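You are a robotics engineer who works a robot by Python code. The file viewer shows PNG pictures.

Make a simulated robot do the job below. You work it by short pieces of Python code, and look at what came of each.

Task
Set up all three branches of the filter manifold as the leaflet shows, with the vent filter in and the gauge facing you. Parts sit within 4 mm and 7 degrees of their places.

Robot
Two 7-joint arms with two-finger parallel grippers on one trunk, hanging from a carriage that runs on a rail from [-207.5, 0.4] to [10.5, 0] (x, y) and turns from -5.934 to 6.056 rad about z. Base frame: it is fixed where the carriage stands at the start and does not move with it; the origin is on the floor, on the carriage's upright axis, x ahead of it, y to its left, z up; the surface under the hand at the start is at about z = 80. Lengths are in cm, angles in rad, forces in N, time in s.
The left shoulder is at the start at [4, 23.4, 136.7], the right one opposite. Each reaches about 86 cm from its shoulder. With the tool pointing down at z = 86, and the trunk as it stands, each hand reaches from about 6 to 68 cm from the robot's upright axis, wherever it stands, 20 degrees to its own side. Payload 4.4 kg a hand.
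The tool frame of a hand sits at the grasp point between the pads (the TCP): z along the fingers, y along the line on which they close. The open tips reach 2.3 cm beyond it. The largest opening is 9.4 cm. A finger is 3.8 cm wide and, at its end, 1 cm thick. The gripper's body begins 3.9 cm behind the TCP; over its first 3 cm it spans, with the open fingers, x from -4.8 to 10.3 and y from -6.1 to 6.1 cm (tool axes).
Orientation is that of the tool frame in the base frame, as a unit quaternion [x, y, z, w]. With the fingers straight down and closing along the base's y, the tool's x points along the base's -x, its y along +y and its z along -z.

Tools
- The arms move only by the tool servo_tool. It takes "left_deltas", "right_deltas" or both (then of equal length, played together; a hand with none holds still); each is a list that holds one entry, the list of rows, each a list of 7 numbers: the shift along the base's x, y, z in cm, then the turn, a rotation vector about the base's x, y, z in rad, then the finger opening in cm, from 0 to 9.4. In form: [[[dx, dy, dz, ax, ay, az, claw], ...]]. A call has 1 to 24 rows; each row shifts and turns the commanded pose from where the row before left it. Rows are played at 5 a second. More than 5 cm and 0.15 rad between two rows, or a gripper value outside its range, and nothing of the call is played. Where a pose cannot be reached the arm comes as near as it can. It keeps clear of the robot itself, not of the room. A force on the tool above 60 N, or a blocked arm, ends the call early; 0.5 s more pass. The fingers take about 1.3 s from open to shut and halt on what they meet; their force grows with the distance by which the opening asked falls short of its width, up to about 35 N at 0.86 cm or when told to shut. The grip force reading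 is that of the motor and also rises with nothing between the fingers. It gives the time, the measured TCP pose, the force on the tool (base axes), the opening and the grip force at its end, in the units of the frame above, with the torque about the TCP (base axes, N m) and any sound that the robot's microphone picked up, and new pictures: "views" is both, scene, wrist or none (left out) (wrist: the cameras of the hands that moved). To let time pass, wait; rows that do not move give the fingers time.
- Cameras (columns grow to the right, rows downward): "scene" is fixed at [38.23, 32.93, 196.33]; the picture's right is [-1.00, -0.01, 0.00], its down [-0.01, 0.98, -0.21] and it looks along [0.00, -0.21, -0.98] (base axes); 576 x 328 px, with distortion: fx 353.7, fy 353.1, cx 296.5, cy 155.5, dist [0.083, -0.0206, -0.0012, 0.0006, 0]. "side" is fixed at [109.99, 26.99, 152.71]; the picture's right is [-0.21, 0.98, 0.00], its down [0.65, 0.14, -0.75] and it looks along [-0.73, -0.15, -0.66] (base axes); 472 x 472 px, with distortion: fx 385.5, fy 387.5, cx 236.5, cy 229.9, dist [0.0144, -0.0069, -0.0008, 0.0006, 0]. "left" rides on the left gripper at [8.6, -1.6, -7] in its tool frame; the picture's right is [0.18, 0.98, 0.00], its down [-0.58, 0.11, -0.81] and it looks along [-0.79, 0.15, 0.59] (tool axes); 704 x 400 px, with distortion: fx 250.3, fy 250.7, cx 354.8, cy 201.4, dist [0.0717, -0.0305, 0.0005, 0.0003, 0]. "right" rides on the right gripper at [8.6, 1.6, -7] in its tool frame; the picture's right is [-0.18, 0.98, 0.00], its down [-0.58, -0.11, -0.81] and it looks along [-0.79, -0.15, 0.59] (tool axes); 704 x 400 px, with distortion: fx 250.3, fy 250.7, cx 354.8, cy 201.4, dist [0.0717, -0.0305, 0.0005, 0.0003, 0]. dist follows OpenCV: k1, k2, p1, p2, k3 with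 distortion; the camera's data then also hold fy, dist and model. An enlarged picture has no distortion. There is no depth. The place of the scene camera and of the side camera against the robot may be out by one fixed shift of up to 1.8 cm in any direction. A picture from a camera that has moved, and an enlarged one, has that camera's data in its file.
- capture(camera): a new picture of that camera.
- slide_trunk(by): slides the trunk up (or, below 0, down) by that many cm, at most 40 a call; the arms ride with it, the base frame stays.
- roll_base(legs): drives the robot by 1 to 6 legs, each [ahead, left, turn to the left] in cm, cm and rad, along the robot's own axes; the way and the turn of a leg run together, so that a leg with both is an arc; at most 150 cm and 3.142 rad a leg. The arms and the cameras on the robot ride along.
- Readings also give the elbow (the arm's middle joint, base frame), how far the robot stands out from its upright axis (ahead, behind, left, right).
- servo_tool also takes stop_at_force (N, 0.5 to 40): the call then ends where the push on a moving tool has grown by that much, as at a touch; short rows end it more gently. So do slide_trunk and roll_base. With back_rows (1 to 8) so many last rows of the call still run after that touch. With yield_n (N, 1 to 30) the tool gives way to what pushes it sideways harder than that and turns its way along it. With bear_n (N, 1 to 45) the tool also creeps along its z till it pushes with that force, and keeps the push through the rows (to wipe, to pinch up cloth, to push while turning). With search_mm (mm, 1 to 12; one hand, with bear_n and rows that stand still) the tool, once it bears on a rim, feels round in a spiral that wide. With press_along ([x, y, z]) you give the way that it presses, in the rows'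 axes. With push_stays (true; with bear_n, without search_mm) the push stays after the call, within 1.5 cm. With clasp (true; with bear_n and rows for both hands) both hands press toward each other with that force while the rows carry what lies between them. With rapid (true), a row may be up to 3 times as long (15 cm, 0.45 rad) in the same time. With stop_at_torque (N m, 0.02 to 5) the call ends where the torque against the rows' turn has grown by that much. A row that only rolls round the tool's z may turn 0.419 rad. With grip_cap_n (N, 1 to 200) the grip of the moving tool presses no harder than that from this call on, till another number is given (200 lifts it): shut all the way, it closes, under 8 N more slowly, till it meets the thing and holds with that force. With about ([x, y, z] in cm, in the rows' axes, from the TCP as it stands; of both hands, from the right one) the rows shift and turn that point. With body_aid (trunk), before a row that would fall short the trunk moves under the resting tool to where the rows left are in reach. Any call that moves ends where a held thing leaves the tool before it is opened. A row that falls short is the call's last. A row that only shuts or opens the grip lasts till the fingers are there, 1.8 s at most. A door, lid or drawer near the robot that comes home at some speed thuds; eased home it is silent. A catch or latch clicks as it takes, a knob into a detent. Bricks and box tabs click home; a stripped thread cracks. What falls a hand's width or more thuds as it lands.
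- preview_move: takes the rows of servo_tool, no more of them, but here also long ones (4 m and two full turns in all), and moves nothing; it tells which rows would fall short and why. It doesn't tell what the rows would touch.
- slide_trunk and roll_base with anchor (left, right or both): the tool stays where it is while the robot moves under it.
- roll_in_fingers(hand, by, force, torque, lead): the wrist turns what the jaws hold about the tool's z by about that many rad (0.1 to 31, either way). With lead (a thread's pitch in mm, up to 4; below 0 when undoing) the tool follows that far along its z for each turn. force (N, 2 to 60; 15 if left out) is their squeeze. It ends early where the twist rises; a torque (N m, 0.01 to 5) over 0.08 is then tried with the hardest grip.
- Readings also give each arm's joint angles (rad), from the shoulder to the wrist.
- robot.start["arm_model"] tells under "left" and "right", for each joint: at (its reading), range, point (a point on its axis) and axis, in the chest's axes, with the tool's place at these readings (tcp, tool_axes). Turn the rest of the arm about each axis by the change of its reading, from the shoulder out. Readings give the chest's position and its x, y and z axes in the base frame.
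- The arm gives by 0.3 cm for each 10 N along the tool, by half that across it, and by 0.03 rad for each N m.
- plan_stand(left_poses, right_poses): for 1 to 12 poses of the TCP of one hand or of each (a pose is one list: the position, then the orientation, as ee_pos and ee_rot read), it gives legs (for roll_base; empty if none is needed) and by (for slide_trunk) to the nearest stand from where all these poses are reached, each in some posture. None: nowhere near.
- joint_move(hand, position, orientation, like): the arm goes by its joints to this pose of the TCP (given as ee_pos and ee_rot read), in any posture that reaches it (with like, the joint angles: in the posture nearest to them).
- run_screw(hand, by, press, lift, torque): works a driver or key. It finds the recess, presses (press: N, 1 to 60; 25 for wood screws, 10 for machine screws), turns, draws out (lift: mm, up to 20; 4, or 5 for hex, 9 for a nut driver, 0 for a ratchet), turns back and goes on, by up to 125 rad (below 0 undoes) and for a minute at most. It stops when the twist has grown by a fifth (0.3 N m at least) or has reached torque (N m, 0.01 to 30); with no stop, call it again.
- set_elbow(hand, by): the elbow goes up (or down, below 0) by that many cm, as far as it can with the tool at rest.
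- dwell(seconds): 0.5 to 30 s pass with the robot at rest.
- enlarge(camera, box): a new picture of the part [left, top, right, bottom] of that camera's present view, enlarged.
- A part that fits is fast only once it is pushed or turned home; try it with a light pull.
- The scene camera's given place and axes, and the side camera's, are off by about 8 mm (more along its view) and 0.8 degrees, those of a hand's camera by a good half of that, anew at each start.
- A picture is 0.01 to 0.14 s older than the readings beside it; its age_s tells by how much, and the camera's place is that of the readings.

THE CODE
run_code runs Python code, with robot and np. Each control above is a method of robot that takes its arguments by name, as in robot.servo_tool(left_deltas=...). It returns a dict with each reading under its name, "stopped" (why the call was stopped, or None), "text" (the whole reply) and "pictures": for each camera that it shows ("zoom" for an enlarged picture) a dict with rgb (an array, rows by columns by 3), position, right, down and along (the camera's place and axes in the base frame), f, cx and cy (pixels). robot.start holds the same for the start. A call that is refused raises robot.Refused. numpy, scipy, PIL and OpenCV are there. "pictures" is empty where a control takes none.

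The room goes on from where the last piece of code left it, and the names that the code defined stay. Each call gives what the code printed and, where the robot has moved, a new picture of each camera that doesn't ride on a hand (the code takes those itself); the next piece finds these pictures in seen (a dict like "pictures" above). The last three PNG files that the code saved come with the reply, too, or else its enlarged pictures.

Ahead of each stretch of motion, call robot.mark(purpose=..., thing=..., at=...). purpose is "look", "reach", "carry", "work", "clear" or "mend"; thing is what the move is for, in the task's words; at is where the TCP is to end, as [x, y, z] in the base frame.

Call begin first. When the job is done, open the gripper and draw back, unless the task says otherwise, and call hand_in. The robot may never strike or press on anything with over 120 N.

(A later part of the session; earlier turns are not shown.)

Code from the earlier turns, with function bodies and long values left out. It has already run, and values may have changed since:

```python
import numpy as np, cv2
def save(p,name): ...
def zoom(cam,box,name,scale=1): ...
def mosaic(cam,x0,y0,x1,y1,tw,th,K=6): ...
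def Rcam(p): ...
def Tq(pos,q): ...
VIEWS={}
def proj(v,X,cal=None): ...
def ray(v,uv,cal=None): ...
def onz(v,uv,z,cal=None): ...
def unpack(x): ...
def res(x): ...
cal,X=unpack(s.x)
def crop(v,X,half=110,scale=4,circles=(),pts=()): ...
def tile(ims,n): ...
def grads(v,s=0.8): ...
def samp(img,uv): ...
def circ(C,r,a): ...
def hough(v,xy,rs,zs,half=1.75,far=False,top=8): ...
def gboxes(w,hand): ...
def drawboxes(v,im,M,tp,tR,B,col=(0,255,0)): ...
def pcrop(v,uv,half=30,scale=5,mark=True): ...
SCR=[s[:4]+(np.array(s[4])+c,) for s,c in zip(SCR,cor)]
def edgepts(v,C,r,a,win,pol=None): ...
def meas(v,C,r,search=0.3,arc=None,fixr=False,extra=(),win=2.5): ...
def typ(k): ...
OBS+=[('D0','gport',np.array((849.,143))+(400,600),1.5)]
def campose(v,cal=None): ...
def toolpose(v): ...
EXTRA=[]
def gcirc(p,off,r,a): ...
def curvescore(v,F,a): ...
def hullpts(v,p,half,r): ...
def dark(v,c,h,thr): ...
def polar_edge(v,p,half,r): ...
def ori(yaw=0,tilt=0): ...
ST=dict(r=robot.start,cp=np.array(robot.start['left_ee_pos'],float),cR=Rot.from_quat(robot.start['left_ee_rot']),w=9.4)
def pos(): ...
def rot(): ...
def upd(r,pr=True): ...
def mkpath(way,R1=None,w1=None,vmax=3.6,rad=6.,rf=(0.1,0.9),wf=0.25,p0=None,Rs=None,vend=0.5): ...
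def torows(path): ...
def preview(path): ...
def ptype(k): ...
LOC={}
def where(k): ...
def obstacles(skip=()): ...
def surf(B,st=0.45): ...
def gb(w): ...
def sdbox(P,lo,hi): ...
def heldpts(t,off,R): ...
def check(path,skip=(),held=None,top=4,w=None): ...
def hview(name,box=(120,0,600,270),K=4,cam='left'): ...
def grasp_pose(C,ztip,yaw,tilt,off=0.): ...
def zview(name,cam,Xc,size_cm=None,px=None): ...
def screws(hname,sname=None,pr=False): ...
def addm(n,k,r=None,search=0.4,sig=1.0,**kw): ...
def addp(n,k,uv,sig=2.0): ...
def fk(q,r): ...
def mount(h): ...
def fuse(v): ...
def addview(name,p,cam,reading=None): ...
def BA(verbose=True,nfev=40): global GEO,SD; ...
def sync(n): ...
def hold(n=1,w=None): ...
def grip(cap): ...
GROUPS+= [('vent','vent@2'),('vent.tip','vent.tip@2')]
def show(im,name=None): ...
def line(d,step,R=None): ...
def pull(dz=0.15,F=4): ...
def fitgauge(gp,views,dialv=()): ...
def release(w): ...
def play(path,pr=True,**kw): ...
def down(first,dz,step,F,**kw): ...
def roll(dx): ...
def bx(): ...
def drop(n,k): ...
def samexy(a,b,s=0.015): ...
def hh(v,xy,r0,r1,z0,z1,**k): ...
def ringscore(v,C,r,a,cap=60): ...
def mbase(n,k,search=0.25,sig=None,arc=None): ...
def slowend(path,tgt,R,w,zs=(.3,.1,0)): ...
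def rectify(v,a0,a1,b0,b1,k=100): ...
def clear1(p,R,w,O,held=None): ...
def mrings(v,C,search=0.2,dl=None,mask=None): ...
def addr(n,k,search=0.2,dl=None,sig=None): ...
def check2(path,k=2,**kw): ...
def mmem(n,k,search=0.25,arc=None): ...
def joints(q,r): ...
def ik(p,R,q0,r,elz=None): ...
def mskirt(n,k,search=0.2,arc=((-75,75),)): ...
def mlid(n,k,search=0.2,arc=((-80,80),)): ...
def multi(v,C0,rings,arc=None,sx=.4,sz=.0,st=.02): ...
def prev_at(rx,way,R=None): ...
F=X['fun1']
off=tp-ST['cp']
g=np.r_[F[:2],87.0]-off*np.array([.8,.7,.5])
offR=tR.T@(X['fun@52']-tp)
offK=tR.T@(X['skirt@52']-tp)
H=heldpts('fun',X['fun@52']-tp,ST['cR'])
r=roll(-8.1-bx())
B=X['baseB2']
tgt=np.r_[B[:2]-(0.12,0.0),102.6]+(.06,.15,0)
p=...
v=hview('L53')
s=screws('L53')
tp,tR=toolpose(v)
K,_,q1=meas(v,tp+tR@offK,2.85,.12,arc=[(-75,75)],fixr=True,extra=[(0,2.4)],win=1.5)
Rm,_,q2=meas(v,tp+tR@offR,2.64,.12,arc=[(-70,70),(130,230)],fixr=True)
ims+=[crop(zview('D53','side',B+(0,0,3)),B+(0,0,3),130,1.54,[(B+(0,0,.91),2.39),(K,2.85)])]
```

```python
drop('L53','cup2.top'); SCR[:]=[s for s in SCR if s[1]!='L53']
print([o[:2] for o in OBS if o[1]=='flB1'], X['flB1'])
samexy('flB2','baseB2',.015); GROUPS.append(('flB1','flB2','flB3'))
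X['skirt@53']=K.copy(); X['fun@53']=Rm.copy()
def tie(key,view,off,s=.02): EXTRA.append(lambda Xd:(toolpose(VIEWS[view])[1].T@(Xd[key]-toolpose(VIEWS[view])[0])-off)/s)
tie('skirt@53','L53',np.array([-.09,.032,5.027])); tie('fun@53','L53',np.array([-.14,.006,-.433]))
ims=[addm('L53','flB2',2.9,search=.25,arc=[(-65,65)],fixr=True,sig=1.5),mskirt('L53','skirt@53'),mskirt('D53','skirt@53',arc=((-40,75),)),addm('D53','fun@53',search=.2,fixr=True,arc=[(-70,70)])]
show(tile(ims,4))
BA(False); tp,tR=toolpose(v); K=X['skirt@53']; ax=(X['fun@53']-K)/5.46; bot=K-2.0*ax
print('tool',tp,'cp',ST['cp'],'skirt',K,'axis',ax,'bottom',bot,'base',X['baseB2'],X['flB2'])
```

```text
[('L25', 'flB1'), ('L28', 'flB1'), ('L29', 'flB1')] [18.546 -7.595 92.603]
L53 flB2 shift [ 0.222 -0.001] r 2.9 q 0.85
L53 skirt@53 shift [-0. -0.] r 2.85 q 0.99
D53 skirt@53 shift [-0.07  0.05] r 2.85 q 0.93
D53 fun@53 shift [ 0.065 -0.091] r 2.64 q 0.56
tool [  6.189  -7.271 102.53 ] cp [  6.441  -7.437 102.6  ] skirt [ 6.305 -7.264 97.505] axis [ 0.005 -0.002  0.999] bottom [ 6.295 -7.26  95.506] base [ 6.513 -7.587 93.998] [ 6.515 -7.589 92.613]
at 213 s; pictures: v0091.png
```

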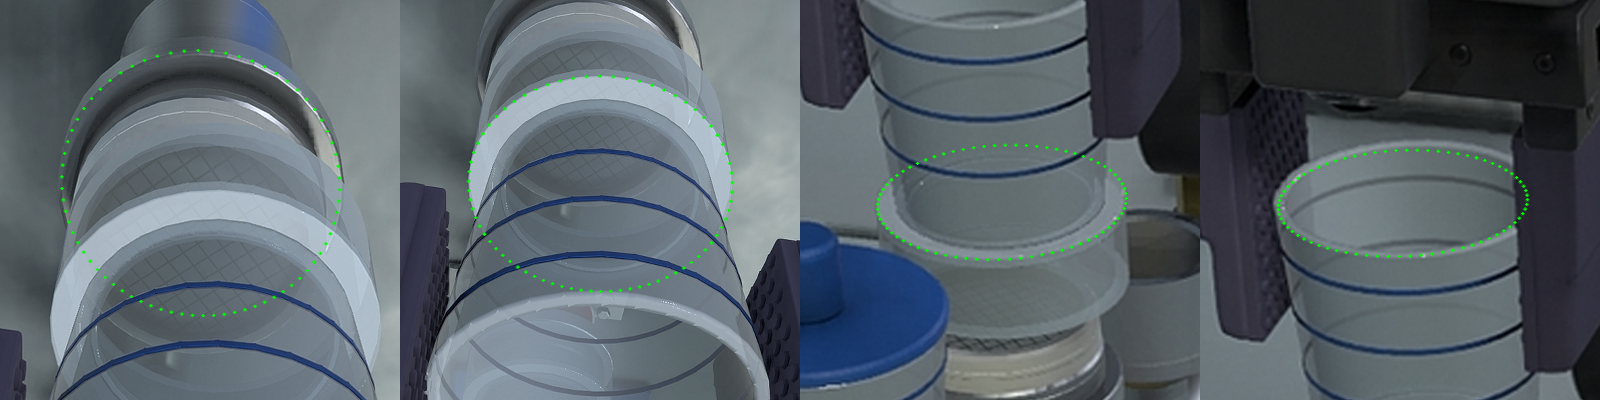

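```python
drop('L53','flB2'); drop('D53','fun@53')
v['e']=np.zeros(6)
ims=[addm('L53','flB2',2.9,search=.15,arc=[(-65,65)],fixr=True,sig=1.5,extra=[(.55,2.88)],win=1.5)]
ims+=[addm('L53','fun@53',search=.05,fixr=True,sig=2,arc=[(-70,70),(130,230)])]
BA(False); tp,tR=toolpose(v); K=X['skirt@53']; ax=(X['fun@53']-K)/5.46; bot=K-2.0*ax
print('tool',tp,'cp',ST['cp'],'skirt',K,'axis',ax,'bottom',bot,'base',X['baseB2'],X['flB2'])
ims+=[crop(v,X['flB2'],200,1.5,[(X['flB2'],2.9)]),crop(VIEWS['D53'],B+(0,0,3),130,2.3,[(X['flB2'],2.9),(K,2.85),(bot,2.85),(X['fun@53'],2.85)])]
show(tile(ims[:1]+ims[2:],3))
```

```text
L53 flB2 shift [-0.025 -0.016] r 2.9 q 0.95
L53 fun@53 shift [-0.042 -0.03 ] r 2.64 q 0.26
tool [  6.312  -7.226 102.639] cp [  6.441  -7.437 102.6  ] skirt [ 6.441 -7.222 97.624] axis [-0.001 -0.001  0.993] bottom [ 6.443 -7.219 95.637] base [ 6.493 -7.586 94.053] [ 6.492 -7.583 92.659]
at 213 s; pictures: v0092.png
```

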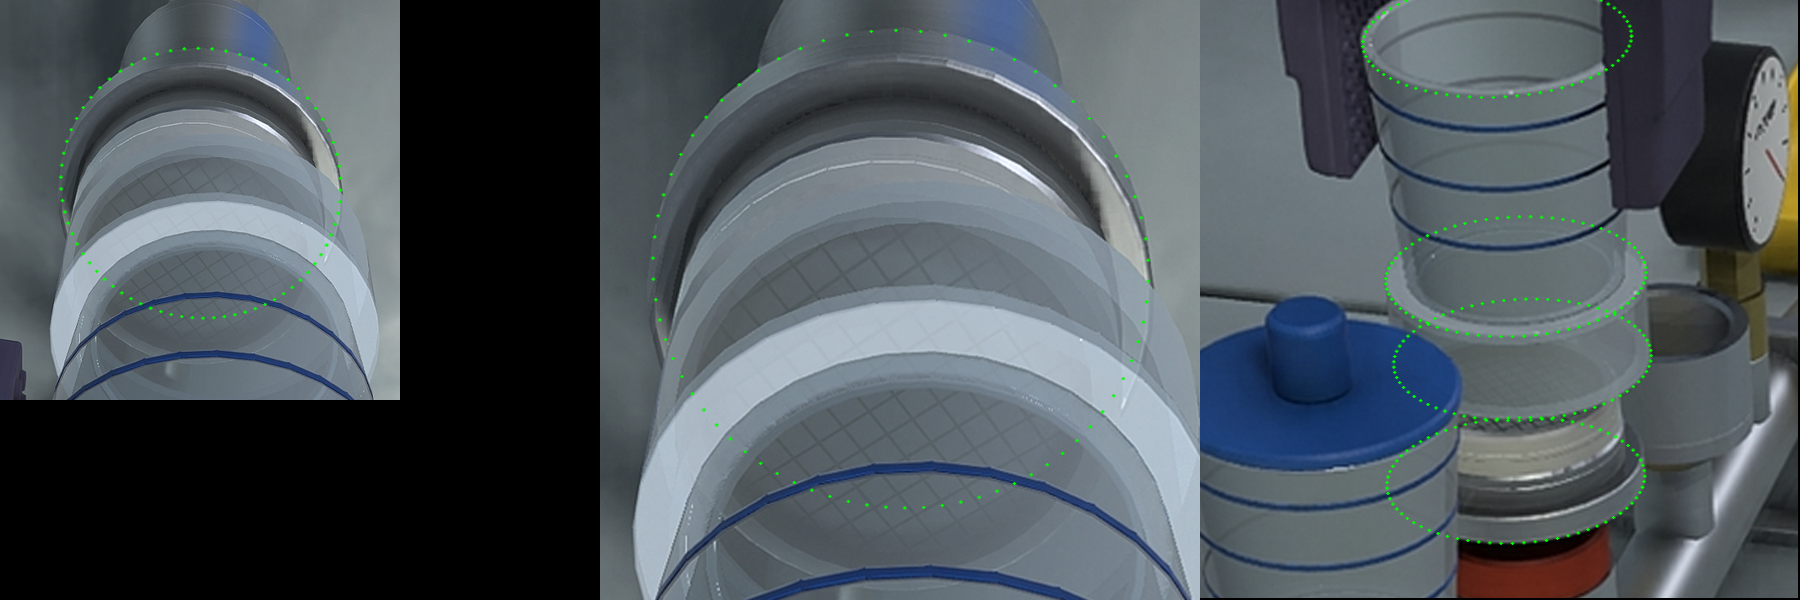

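```python
drop('L53','fun@53'); 
robot.mark(purpose='work',thing='funnel onto the base of branch 2',at=[6.4,-7.58,100.25])
play(line((.08,-.36,-.2),.2))
v=hview('L54'); tp,tR=toolpose(v); X['skirt@54']=tp+tR@np.array([-.09,.032,5.027]); tie('skirt@54','L54',np.array([-.09,.032,5.027]))
zview('D54','side',B+(0,0,3))
ims=[addm('L54','flB2',2.9,search=.15,arc=[(-65,65)],fixr=True,sig=1.5,extra=[(.55,2.88)],win=1.5),mskirt('L54','skirt@54',search=.1),mskirt('D54','skirt@54',arc=((-40,75),)),addm('D54','flB2',2.9,search=.1,arc=[(-20,80)],fixr=True,sig=1,win=1.5)]
BA(False); tp,tR=toolpose(v); K=X['skirt@54']; print('tool',tp,'cp',ST['cp'],'skirt',K,'base',X['baseB2'],X['flB2'],'err',K[:2]-X['flB2'][:2])
show(tile(ims,4))
```

```text
t 213.9 pos [  6.36  -7.64 102.2 ] err [-0.161  0.157 -0.2  ] rerr [ -6.  -6. -10.] F [0.3, 0.4, -0.7] T [-0.02, -0.02, 0.04] w 5.65 g 20.5 elb [26.67, 17.88, 115.84]  
L54 camera in tool [ 8.6 -1.6 -7. ] rot [-0.  0. -0.]
L54 flB2 shift [-0.02  -0.042] r 2.9 q 0.92
L54 skirt@54 shift [0.02  0.007] r 2.85 q 0.97
D54 skirt@54 shift [-0.274 -0.   ] r 2.85 q 0.81
D54 flB2 shift [ 0.013 -0.001] r 2.9 q 1.0
Traceback (most recent call last):
  File "code131", line 7, in <module>
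    BA(False); tp,tR=toolpose(v); K=X['skirt@54']; print('tool',tp,'cp',ST['cp'],'skirt',K,'base',X['baseB2'],X['flB2'],'err',K[:2]-X['flB2'][:2])
    ~~^^^^^^^
  File "code25", line 32, in BA
    s=least_squares(res,x0,loss='soft_l1',f_scale=1.5,x_scale='jac',max_nfev=nfev)
  File "code25", line 27, in res
    for f in EXTRA: r.append(np.atleast_1d(f(Xd)))
                                           ~^^^^
  File "code129", line 5, in <lambda>
    def tie(key,view,off,s=.02): EXTRA.append(lambda Xd:(toolpose(VIEWS[view])[1].T@(Xd[key]-toolpose(VIEWS[view])[0])-off)/s)
                                                                                     ~~^^^^^
KeyError: 'fun@53'
at 214 s; pictures: scene, side, 957_zoom.png, 958_zoom.png, 959_zoom.png
```

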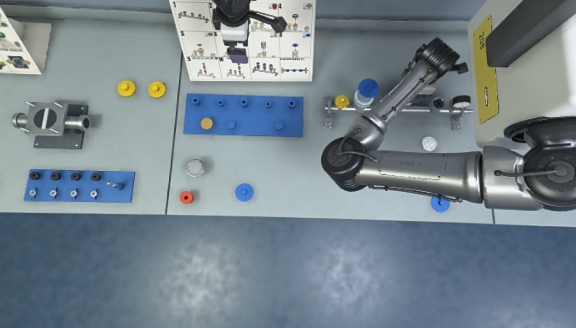

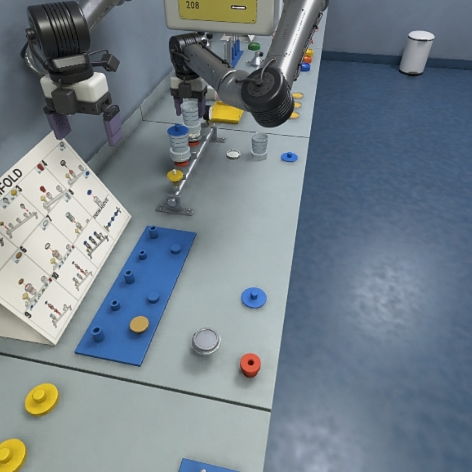

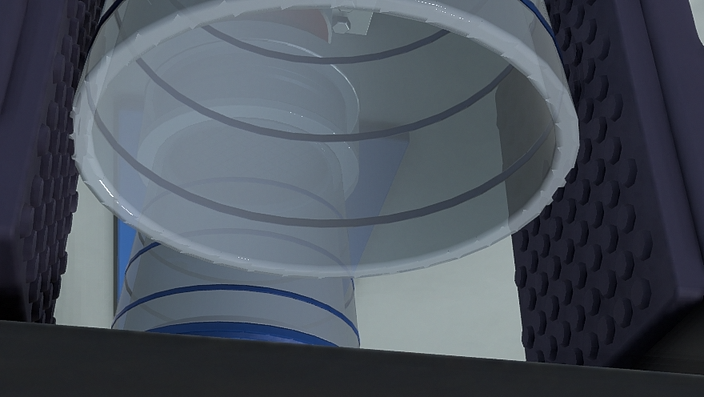

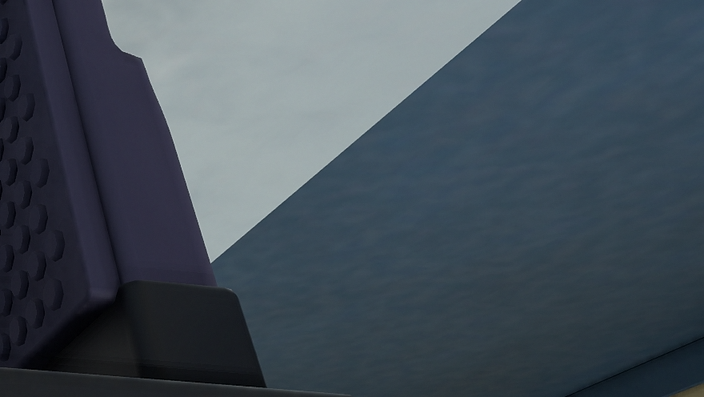

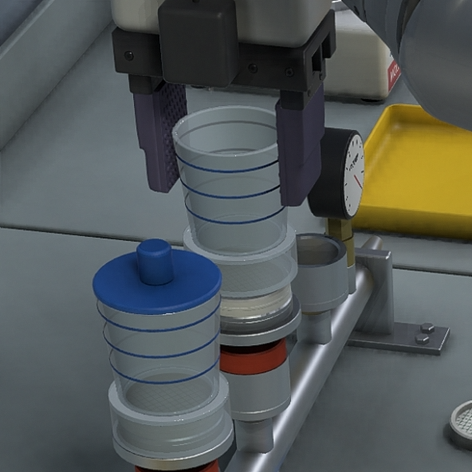

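```python
def okf(f):
    try: f({k:X[k] for k in {o[1] for o in OBS}}); return True
    except KeyError: return False
EXTRA[:]=[f for f in EXTRA if okf(f)]
BA(False); tp,tR=toolpose(v); K=X['skirt@54']; print('tool',tp,'cp',ST['cp'],'skirt',K,'base',X['baseB2'],X['flB2'],'err',K[:2]-X['flB2'][:2])
print([(o[0],o[1],np.round(proj(VIEWS[o[0]],X[o[1]])-o[2],1).tolist()) for o in OBS if o[0] in('L53','D53','L54','D54')])
show(tile(ims,4))
```

```text
tool [  6.342  -7.541 102.299] cp [  6.521  -7.797 102.4  ] skirt [ 6.455 -7.542 97.271] base [ 6.5   -7.587 93.995] [ 6.498 -7.582 92.599] err [-0.044  0.04 ]
[('L53', 'skirt@53', [0.2, -0.0]), ('D53', 'skirt@53', [-0.5, 0.1]), ('L53', 'flB2', [-0.6, 0.1]), ('L54', 'flB2', [-0.4, 0.1]), ('L54', 'skirt@54', [0.1, 0.5]), ('D54', 'skirt@54', [-0.6, 0.2]), ('D54', 'flB2', [0.1, -0.0])]
at 214 s; pictures: v0093.png
```

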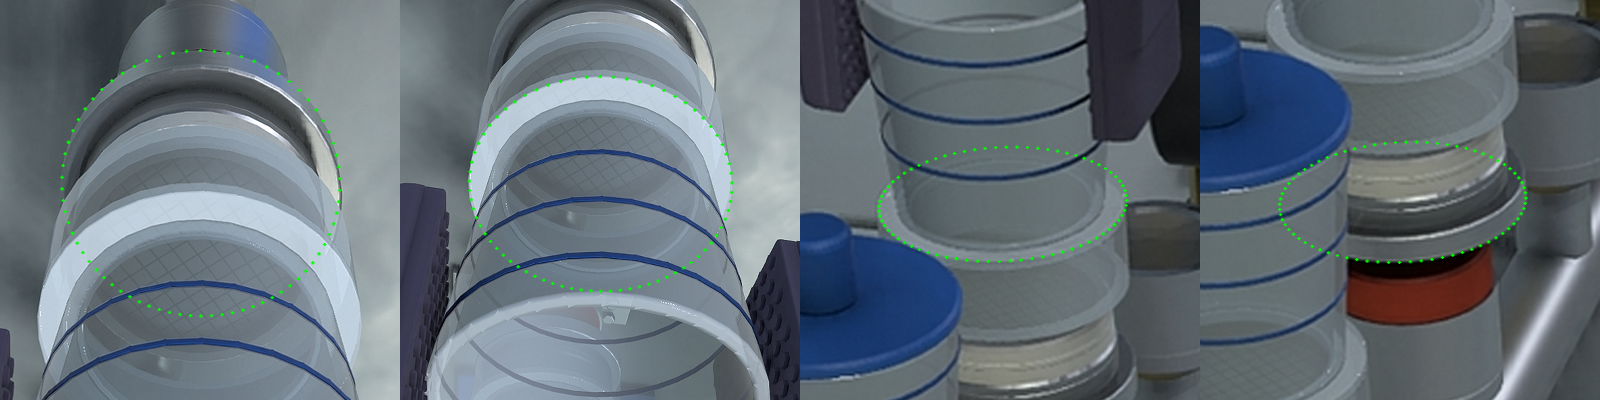

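```python
r=down(ST['cp']+(.07,-.05,-.2),2.4,.2,8)
v=hview('L55'); tp,tR=toolpose(v); X['skirt@55']=tp+tR@np.array([-.09,.032,5.027]); tie('skirt@55','L55',np.array([-.09,.032,5.027]),.04)
zview('D55','side',B+(0,0,3))
ims=[addm('L55','flB2',2.9,search=.15,arc=[(-65,65)],fixr=True,sig=1.5,extra=[(.55,2.88)],win=1.5),mskirt('L55','skirt@55',search=.1),mskirt('D55','skirt@55',arc=((-20,75),))]
BA(False); K=X['skirt@55']; print('skirt - base',K-X['baseB2'],' branch 1:',X['skirt@29']-X['baseB1'])
show(tile(ims+[VIEWS['D55']['rgb']],4))
```

```text
t 217.1 pos [  6.45  -7.73 100.14] err [-0.141  0.117  0.002] rerr [ -6.  -6. -10.] F [0.5, 0.2, 0.0] T [-0.05, -0.02, 0.0] w 5.65 g 20.5 elb [26.48, 18.37, 115.13] STOP stopped in row 13 (left hand): the force on the tool changed by as much as was asked; the commanded pose now l ['heard: snap']
L55 camera in tool [ 8.6 -1.6 -7. ] rot [ 0.  0. -0.]
L55 flB2 shift [0.049 0.029] r 2.9 q 1.0
L55 skirt@55 shift [-0.044  0.01 ] r 2.85 q 1.0
D55 skirt@55 shift [-0.082 -0.019] r 2.85 q 0.98
skirt - base [0.06  0.015 1.172]  branch 1: [0.066 0.019 1.211]
at 217 s; pictures: scene, side, v0094.png
```

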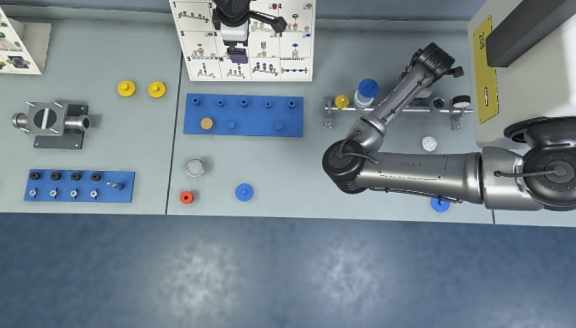

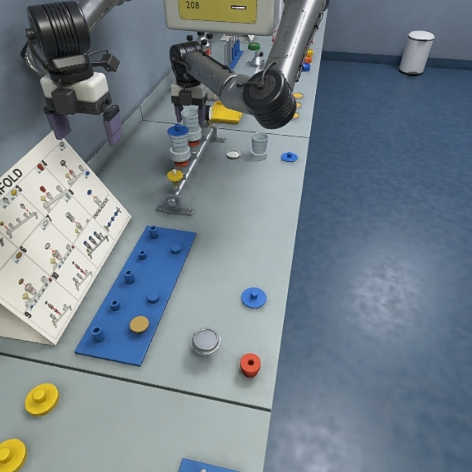

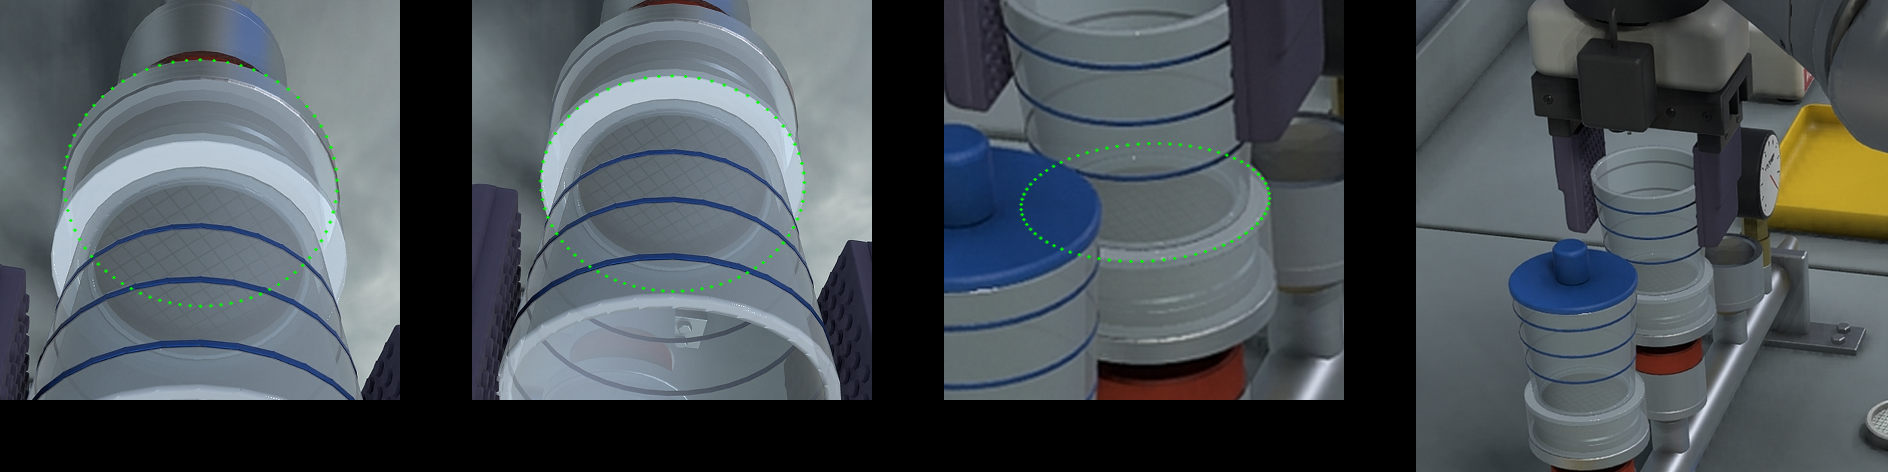

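```python
X['funB2']=np.r_[X['baseB2'][:2],X['skirt@55'][2]+5.46]; LOC['funB2']=None; LOC['fun1']=X['funB2'].copy()
Lp=X['lid1']; tgt=np.r_[Lp[:2],87.6]+(.1,-.2,0)
sv=ST['w']; ST['w']=7.0
way=[ST['cp']+(0,0,4.6),(8,0.5,104.4),(16,6,100),(40,17,93),np.r_[tgt[:2],89.5],tgt]
p=mkpath(way,ori(0),2.8,vmax=4.0,rad=[1.6,3,6,9,1.5],wf=.3)
print(len(p),check2(p,2,top=6),preview(p))
print(preview(mkpath(way+[np.r_[tgt[:2],83.0]],ori(0),2.8,vmax=5,rad=[1.6,3,6,9,1.5,1])))
for q in p[:8]: print(np.round(q[0],2))
ST['w']=sv
```

```text
20 [('fun1', 0.82), ('lid1', 3.11), ('lid2', 4.42), ('fun2', 4.56), ('mem1', 6.53), ('mem2', 7.0)] every row is in reach
every row is in reach
[  6.59  -7.85 101.06]
[  6.59  -7.84 103.3 ]
[  7.05  -5.14 104.63]
[  7.79  -1.26 104.42]
[  9.92   1.8  103.34]
[ 12.89   3.85 101.73]
[ 16.03   5.76 100.28]
[19.36  7.51 99.06]
at 217 s; pictures: scene, side
```

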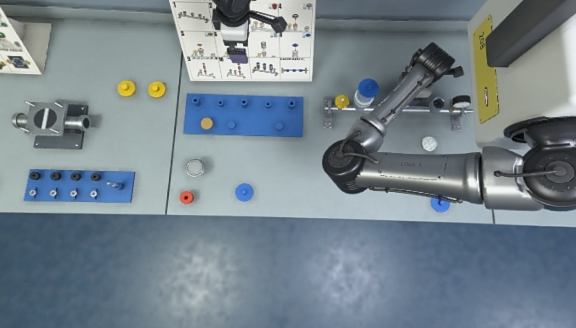

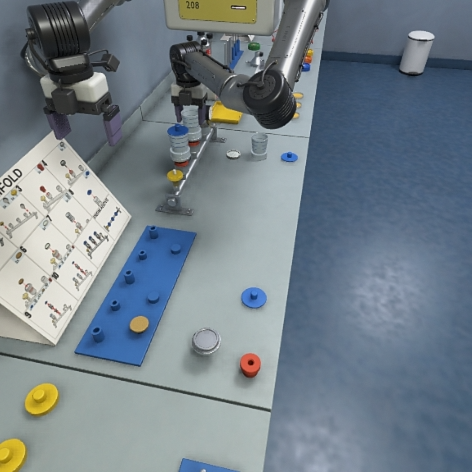

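```python
robot.mark(purpose='clear',thing='funnel of branch 2',at=[6.5,-7.6,104.8])
release(7.2)
c0=ST['cp'].copy(); R_=ori(0)
pre=[(c0+(0,0,1.1),R_,7.2),(c0+(0,0,3.0),R_,7.2),(c0+(0,.2,4.4),R_,7.2)]
p=pre+mkpath([(7.8,0.5,104.7),(16,6,100),(40,17,93),np.r_[tgt[:2],89.5],tgt],R_,2.8,vmax=4.0,rad=[3,6,9,1.5],wf=.25,p0=pre[-1][0])
c=check2(p,3,top=4); pv=preview(p); print(len(p),c,pv)
if 'every' in pv and c[0][1]>1.4:
    robot.mark(purpose='reach',thing='lid for branch 2',at=[float(Lp[0]),float(Lp[1]),83.2])
    play(p)
    v=hview('L56'); s=screws('L56')
    ims=[mlid('L56','lid1',search=.4)]
    zview('D56','side',Lp); ims+=[mlid('D56','lid1',search=.2)]
    zview('D56b','side',X['funB2']-(0,0,2)); ims+=[addm('D56b','funB2',2.64,search=.1,fixr=True)]
    show(tile(ims+s,6)[:,:2000])
```

```text
t 217.9 pos [  6.45  -7.73 100.14] err [-0.141  0.117  0.002] rerr [ -6.  -6. -10.] F [0.3, -0.5, -0.3] T [0.0, 0.0, 0.03] w 7.15 g 0.0 elb [26.48, 18.37, 115.13]  
22 [('fun1', 1.28), ('lid1', 3.11), ('lid2', 4.39), ('fun2', 4.53)] every row is in reach
at 218 s; pictures: scene, side
```

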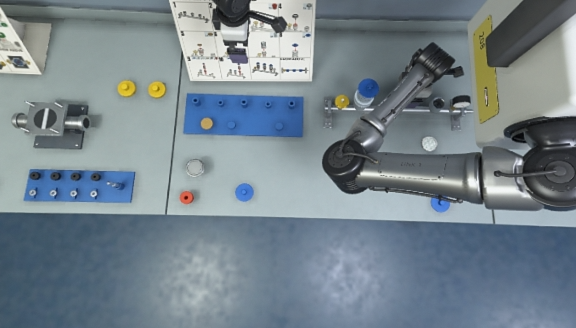

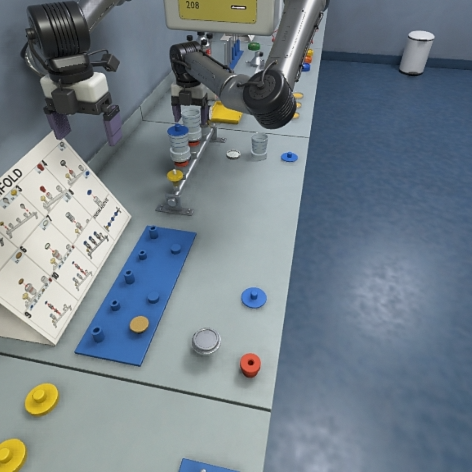

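```python
robot.mark(purpose='reach',thing='lid for branch 2',at=[float(Lp[0]),float(Lp[1]),83.2])
play(p)
v=hview('L56'); s=screws('L56')
ims=[mlid('L56','lid1',search=.4)]
zview('D56','side',Lp); ims+=[mlid('D56','lid1',search=.2)]
zview('D56b','side',X['funB2']-(0,0,2)); ims+=[addm('D56b','funB2',2.64,search=.1,fixr=True)]
show(tile(ims+s,6)[:,:2000])
```

```text
t 222.9 pos [55.19 20.67 87.58] err [-0.072  0.089 -0.02 ] rerr [ -8.  -2. -12.] F [0.2, -0.1, 0.0] T [0.0, -0.06, 0.01] w 2.84 g 0.1 elb [28.85, 30.89, 120.14]  
L56 camera in tool [ 8.6 -1.6 -7. ] rot [ 0.  0. -0.]
screw -2 [-0.5  -1.75] 3.03
screw 1 [-0.25 -1.75] 3.15
screw 2 [ 0.   -1.75] 3.32
L56 lid1 shift [0.017 0.023] r 2.96 q 0.9
D56 lid1 shift [-0.026 -0.007] r 2.96 q 0.95
D56b funB2 shift [-0.102 -0.01 ] r 2.64 q 0.56
at 223 s; pictures: scene, side, v0095.png
```

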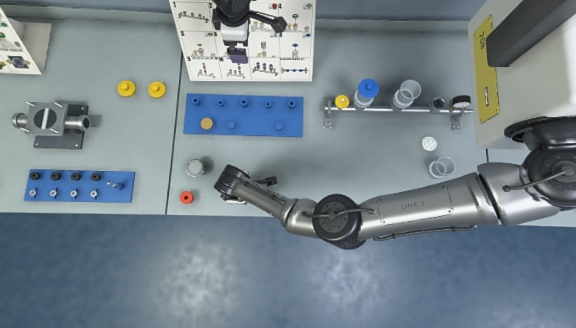

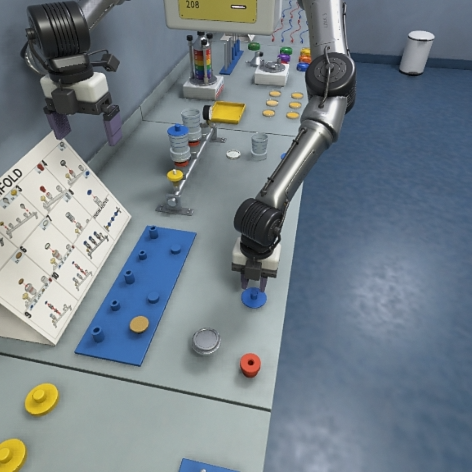

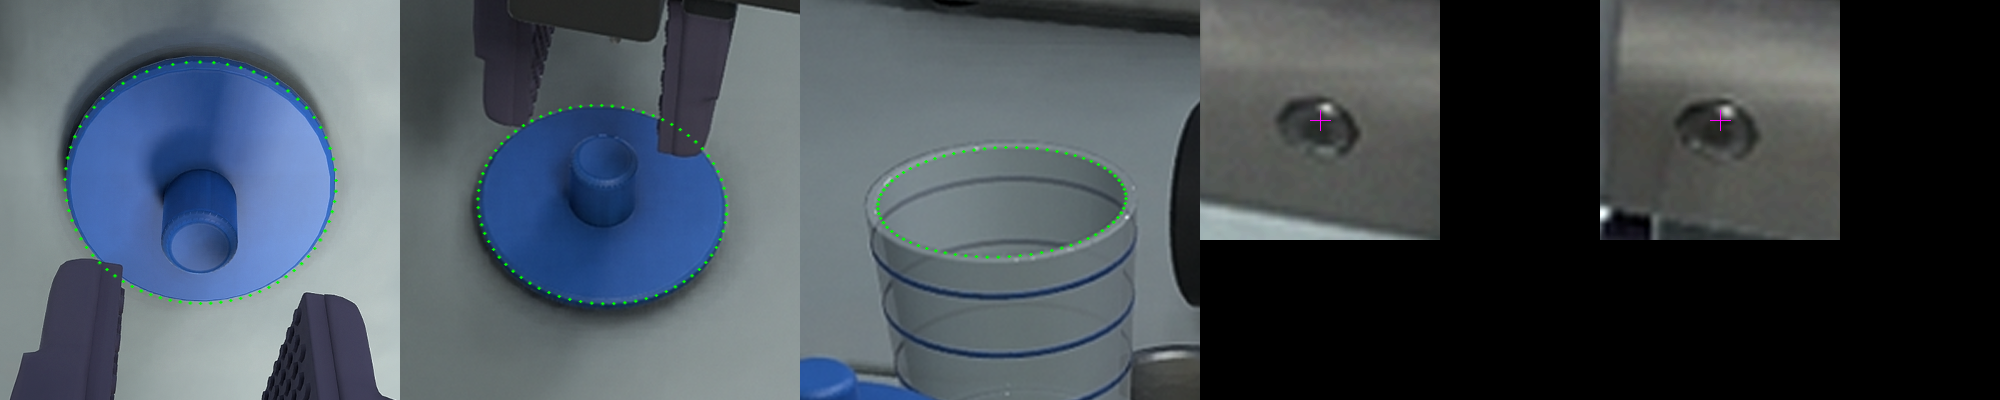

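```python
samexy('funB2','baseB2',.04); GROUPS.append(('funB1','funB2','funB3'))
BA(False); tp=toolpose(VIEWS['L56'])[0]; Lp=X['lid1']; off=tp-ST['cp']; print(tp,Lp,off,X['funB2'])
g=np.r_[Lp[:2],83.25]-off*np.array([.8,.8,.5])
p=mkpath([g+(0,0,.3)],vmax=1.8); p=slowend(p,g,ori(0),2.8,zs=(.1,0)); print(preview(p))
play(p); grip(20)
v=hview('L57'); s=screws('L57'); X['lid@57']=Lp.copy(); GROUPS.append(('lid1','lid@57'))
ims=[mlid('L57','lid@57',search=.3)]
zview('D57','side',Lp); ims+=[mlid('D57','lid@57',search=.2)]
BA(False); tp,tR=toolpose(v); offL=X['lid@57']-tp; offLt=tR.T@offL; print(tp,offL,tR[:,2])
show(tile(ims,2))
```

```text
[55.218 20.776 87.596] [55.161 20.783 80.604] [-0.044  0.195 -0.004] [  6.501  -7.576 100.671]
every row is in reach
t 224.5 pos [55.17 20.76 83.23] err [-0.026  0.132 -0.022] rerr [ -8.  -2. -12.] F [0.4, 0.0, -0.6] T [0.02, 0.01, 0.0] w 2.84 g 0.0 elb [27.74, 25.57, 117.38]  
t 226.1 pos [55.16 20.74 83.22] err [-0.036  0.112 -0.032] rerr [ -8.  -2. -12.] F [-0.5, 0.6, -0.1] T [0.03, -0.03, -0.01] w 1.47 g 21.2 elb [27.74, 25.57, 117.38]  
L57 camera in tool [ 8.6 -1.6 -7. ] rot [ 0.  0. -0.]
screw -2 [ 0.5 -0.5] 3.12
screw 1 [ 0.75 -1.75] 3.03
screw 2 [ 0.75 -1.75] 3.27
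L57 lid@57 shift [0.025 0.031] r 2.96 q 0.76
D57 lid@57 shift [-0.022  0.044] r 2.96 q 0.96
[55.08  20.831 83.221] [ 0.07  -0.004 -2.614] [ 0.003 -0.008 -1.   ]
at 226 s; pictures: scene, side, v0096.png
```

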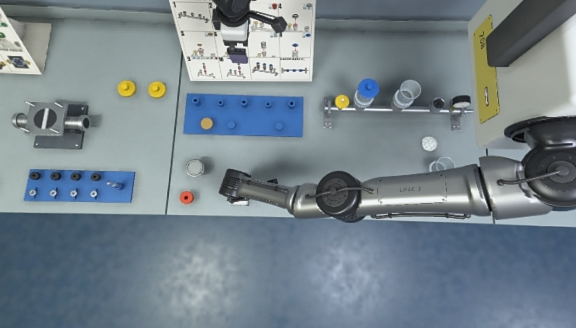

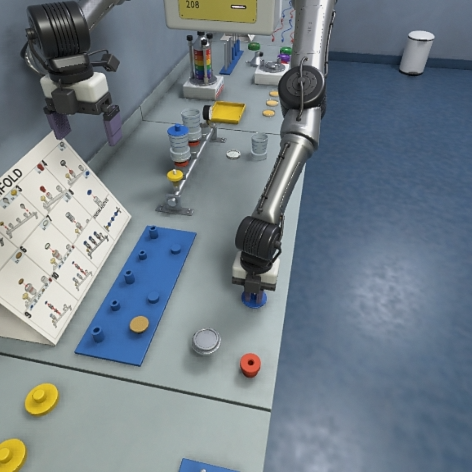

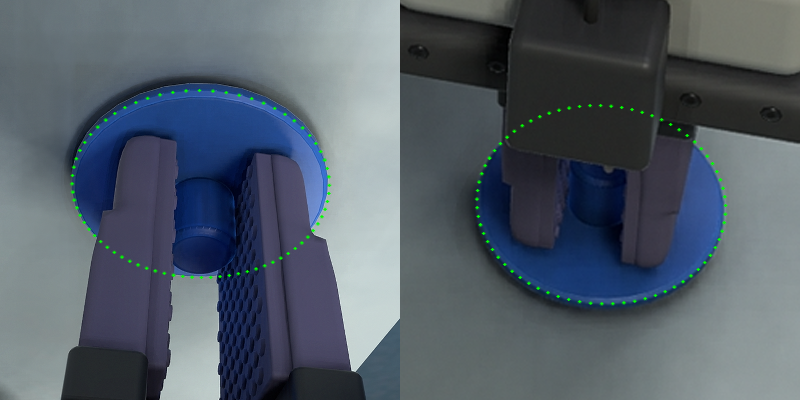

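```python
LOC['lid1']=None; H=heldpts('lid',offL,ST['cR']); Fb=X['funB2']
tgt=np.r_[Fb[:2]-offL[:2],Fb[2]+1.2-offL[2]]+(.14,-.19,.05)
way=[ST['cp']+(-.5,0,6),(38,16,96),(16,6,101.5),(8,0.3,105.3),tgt+(0,0,.9),tgt+(0,0,.3)]
p=mkpath(way,ori(0),vmax=3.9,rad=[4,9,6,3,.6]); p=slowend(p,tgt,ori(0),0.,zs=(.1,0))
c=check2(p[:-4],2,held=H,w=1.5,top=4); pv=preview(p); print(len(p),c,pv)
for q in p[-9:]: print(np.round(q[0],2))
```

```text
23 [('fun1', 1.33), ('lid2', 5.81), ('fun2', 5.99), ('mem1', 7.04)] every row is in reach
[ 14.16   4.59 102.46]
[ 11.27   2.63 103.75]
[  8.66   0.3  104.95]
[  7.39  -3.12 105.36]
[  6.91  -5.85 105.4 ]
[  6.61  -7.51 105.37]
[  6.57  -7.76 104.84]
[  6.57  -7.76 104.64]
[  6.57  -7.76 104.54]
at 226 s; pictures: scene, side
```

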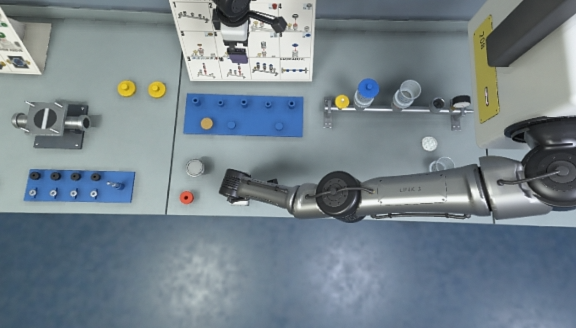

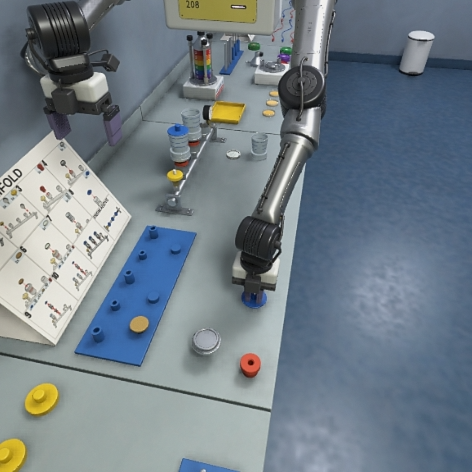

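```python
robot.mark(purpose='carry',thing='lid for branch 2',at=[6.43,-7.57,103.55])
play(p)
v=hview('L58'); s=screws('L58'); tp,tR=toolpose(v); X['lid@58']=tp+tR@offLt; tie('lid@58','L58',offLt.copy(),.03)
zview('D58','side',Fb-(0,0,1))
X['skirtB2']=X['funB2']-(0,0,5.46); LOC['skirtB2']=None; samexy('skirtB2','baseB2',.03); EXTRA.append(lambda Xd:(Xd['skirtB2'][2]-Xd['skirt@55'][2])/.02)
ims=[mlid('L58','lid@58',search=.1),addm('L58','flB2',2.9,search=.15,arc=[(-65,65)],fixr=True,sig=1.5,extra=[(.55,2.88)],win=1.5),mskirt('L58','skirtB2',search=.15),mlid('D58','lid@58',search=.25)]
show(tile(ims,4)); show(tile(s+[VIEWS['D58']['rgb']],4))
```

```text
t 230.9 pos [  6.48  -7.76 104.55] err [-0.09   0.001  0.014] rerr [ -6.  -6. -12.] F [0.1, 0.2, 0.1] T [-0.01, -0.01, 0.01] w 1.47 g 20.4 elb [27.82, 16.85, 117.56]  
L58 camera in tool [ 8.6 -1.6 -7. ] rot [ 0.  0. -0.]
screw -2 [2. 3.] 2.54
screw 1 [ 2.  -0.5] 1.56
screw 2 [ 6. -5.] 1.35
L58 lid@58 shift [-0.025 -0.015] r 2.96 q 0.72
L58 flB2 shift [ 0.045 -0.064] r 2.9 q 0.97
L58 skirtB2 shift [ 0.05  -0.062] r 2.85 q 1.0
D58 lid@58 shift [0.113 0.071] r 2.96 q 0.5
at 231 s; pictures: scene, side, v0097.png, v0098.png
```

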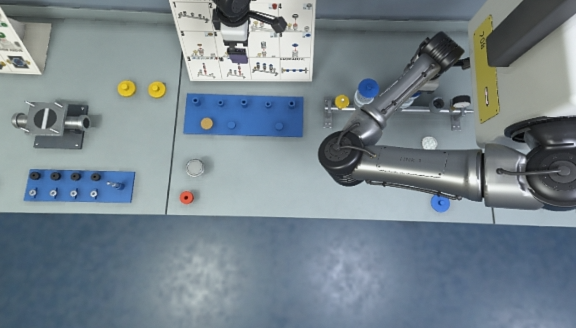

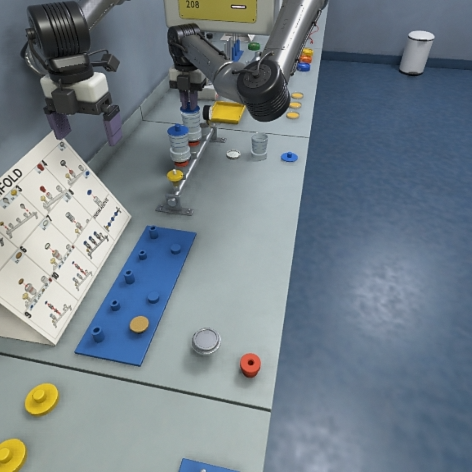

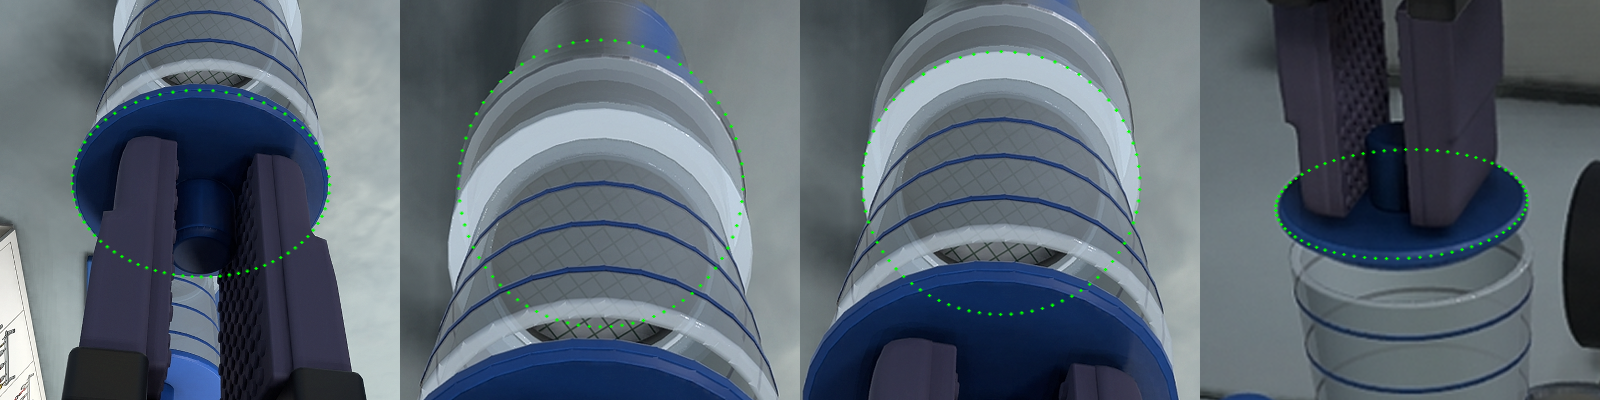

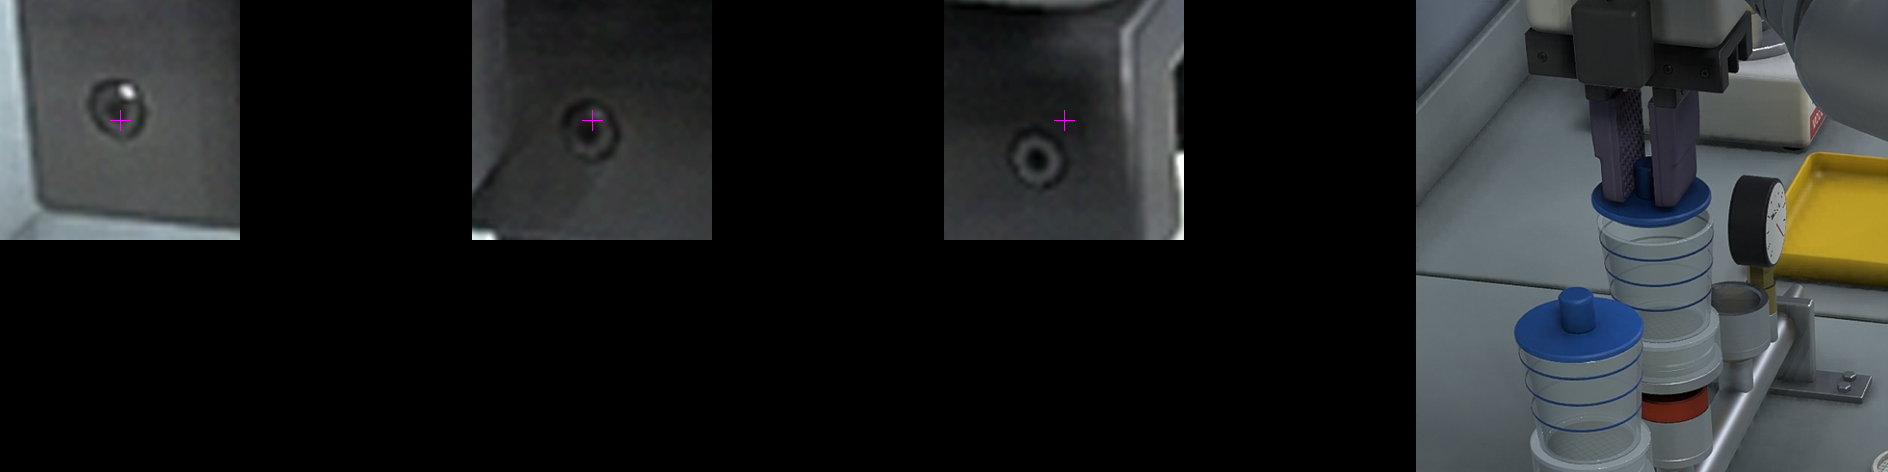

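```python
SCR[:]=[s for s in SCR if s[1]!='L58']
im=addm('L58','funB2',2.64,search=.1,fixr=True,arc=[(-35,35)],extra=[(0,2.85)],sig=2,win=1.5)
BA(False); tp,tR=toolpose(VIEWS['L58']); e=X['lid@58'][:2]-X['funB2'][:2]
print('tool',tp,'cp',ST['cp'],'lid',X['lid@58'],'funnel',X['funB2'],X['skirtB2'],'err',e)
if np.linalg.norm(e)<.3:
    robot.mark(purpose='work',thing='lid onto the funnel of branch 2',at=[6.43,-7.57,103.55])
    r=down(ST['cp']+np.r_[-0.9*e,-.3],1.2,.12,5)
    v=hview('L59'); tp,tR=toolpose(v); X['lid@59']=tp+tR@offLt; tie('lid@59','L59',offLt.copy(),.04)
    zview('D59','side',Fb-(0,0,1))
    ims=[mlid('L59','lid@59',search=.1),addm('L59','flB2',2.9,search=.15,arc=[(-65,65)],fixr=True,sig=1.5,extra=[(.55,2.88)],win=1.5),mskirt('L59','skirtB2',search=.15),mlid('D59','lid@59',search=.25)]
    BA(False); print('lid - rim',X['lid@59']-X['funB2'])
    show(tile(ims+[im],5))
```

```text
L58 funB2 shift [ 0.066 -0.023] r 2.64 q 0.6
tool [  6.416  -7.71  104.552] cp [  6.57   -7.761 104.536] lid [  6.493  -7.715 101.929] funnel [  6.507  -7.567 100.68 ] [ 6.519 -7.587 95.182] err [-0.014 -0.148]
t 233.3 pos [  6.44  -7.5  103.4 ] err [-0.143  0.127  0.   ] rerr [ -6.  -6. -10.] F [0.8, -0.9, 0.7] T [0.0, 0.01, 0.01] w 1.47 g 20.9 elb [27.92, 17.44, 117.52] STOP stopped in row 9 (left hand): the force on the tool changed by as much as was asked; the commanded pose now li 
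L59 camera in tool [ 8.6 -1.6 -7. ] rot [ 0.  0. -0.]
L59 lid@59 shift [-0.019 -0.018] r 2.96 q 0.8
L59 flB2 shift [-0.011 -0.078] r 2.9 q 0.95
L59 skirtB2 shift [-0.018 -0.049] r 2.85 q 0.99
D59 lid@59 shift [-0.084  0.011] r 2.96 q 0.53
lid - rim [0.002 0.101 0.235]
at 233 s; pictures: scene, side, v0099.png
```

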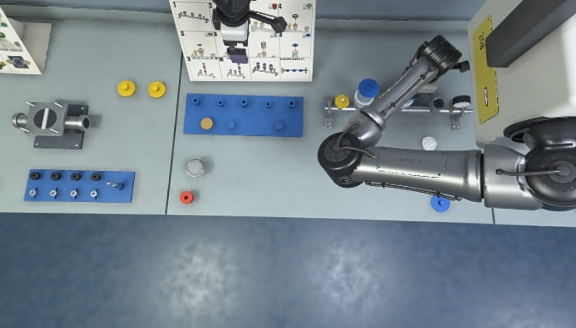

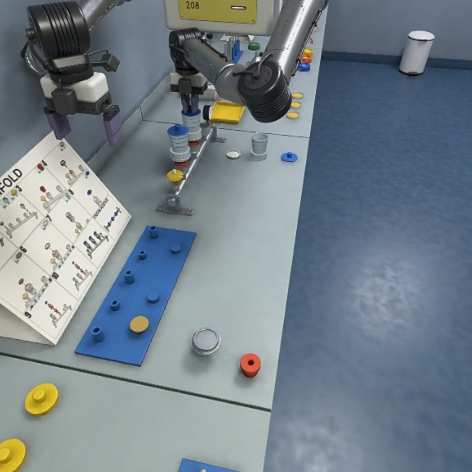

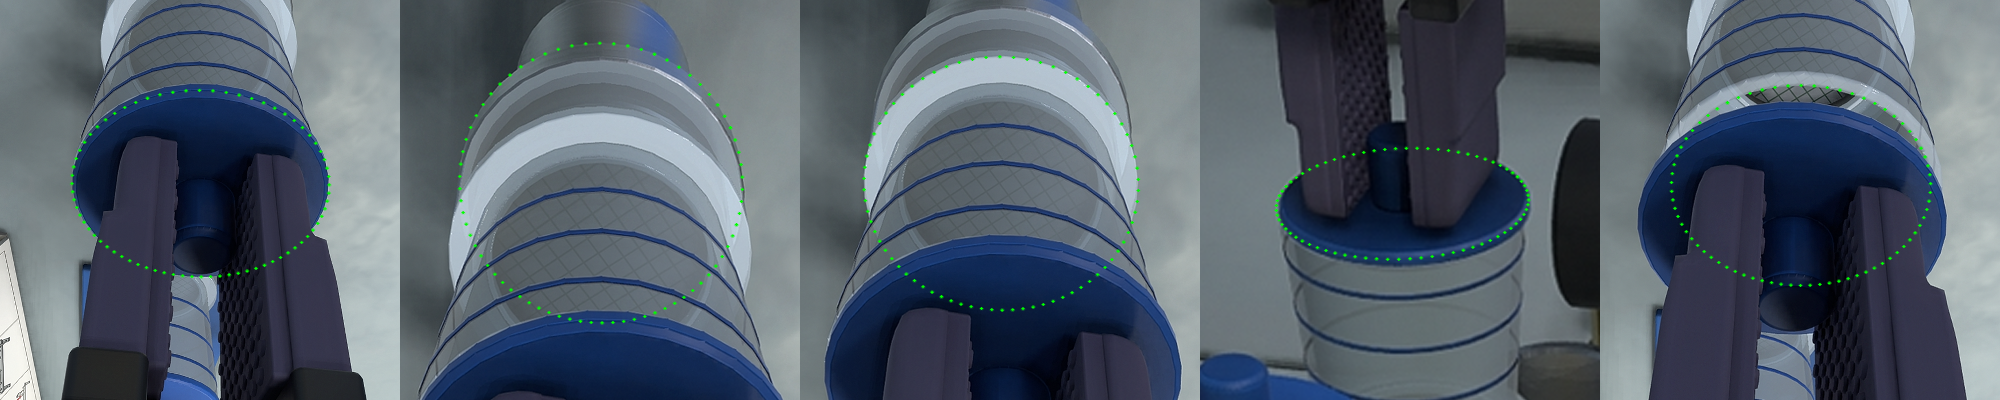

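```python
LOC['lid1']=X['lid@59'].copy()
S_=X['stop1']; DX=9.9-bx(); print(S_,DX,ST['r']['robot x, y, heading'])
tgt=np.r_[S_[0]-DX,S_[1]-.1,90.0]
c0=ST['cp'].copy(); R_=ori(0)
sv=ST['w']; ST['w']=3.4
way=[c0+(.6,0,1.7),c0+(4.0,.6,2.2),(14,4,103),(38,18,95),tgt]
p=mkpath(way,R_,5.2,vmax=4.0,rad=[1,1.6,6,9],wf=.25)
print(len(p),check(p,top=4,w=3.4),check2(p,2,top=4),preview(p))
print(preview(mkpath(way+[np.r_[tgt[:2],84.5]],R_,5.2,vmax=5,rad=[1,1.6,6,9,1])))
for q in p[:6]: print(np.round(q[0],2))
ST['cp']=tgt.copy(); ST['w']=5.2; ST['shift']=np.array([DX,0,0])
print(check([(tgt+(DX*t,0,0),ori(0),5.2) for t in (.3,.6,1)],top=4)); print(check([(np.r_[S_[:2],84.6],ori(0),5.2)],top=4))
ST['cp'],ST['w']=c0,sv; ST['shift']=0
```

```text
[72.858 23.04  83.191] 18.08 [-8.45, 0.22, -0.004]
19 [('lid1', 0.75), ('fun1', 1.34), ('lid2', 2.53), ('fun2', 2.78)] [('lid1', 0.75), ('fun1', 1.99), ('lid2', 2.53), ('fun2', 2.78)] every row is in reach
every row is in reach
[  6.89  -7.63 104.26]
[  8.67  -7.36 105.32]
[ 11.14  -5.24 105.18]
[ 12.27  -1.59 104.32]
[ 13.81   1.89 103.39]
[ 16.18   4.83 102.34]
[('base1', 3.97), ('stop1', 4.54), ('RIGHT', 24.37), ('bracket', 30.09)]
[('stop1', 0.61), ('base1', 2.36), ('RIGHT', 26.18), ('leaflet', 28.8)]
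at 233 s; pictures: scene, side
```

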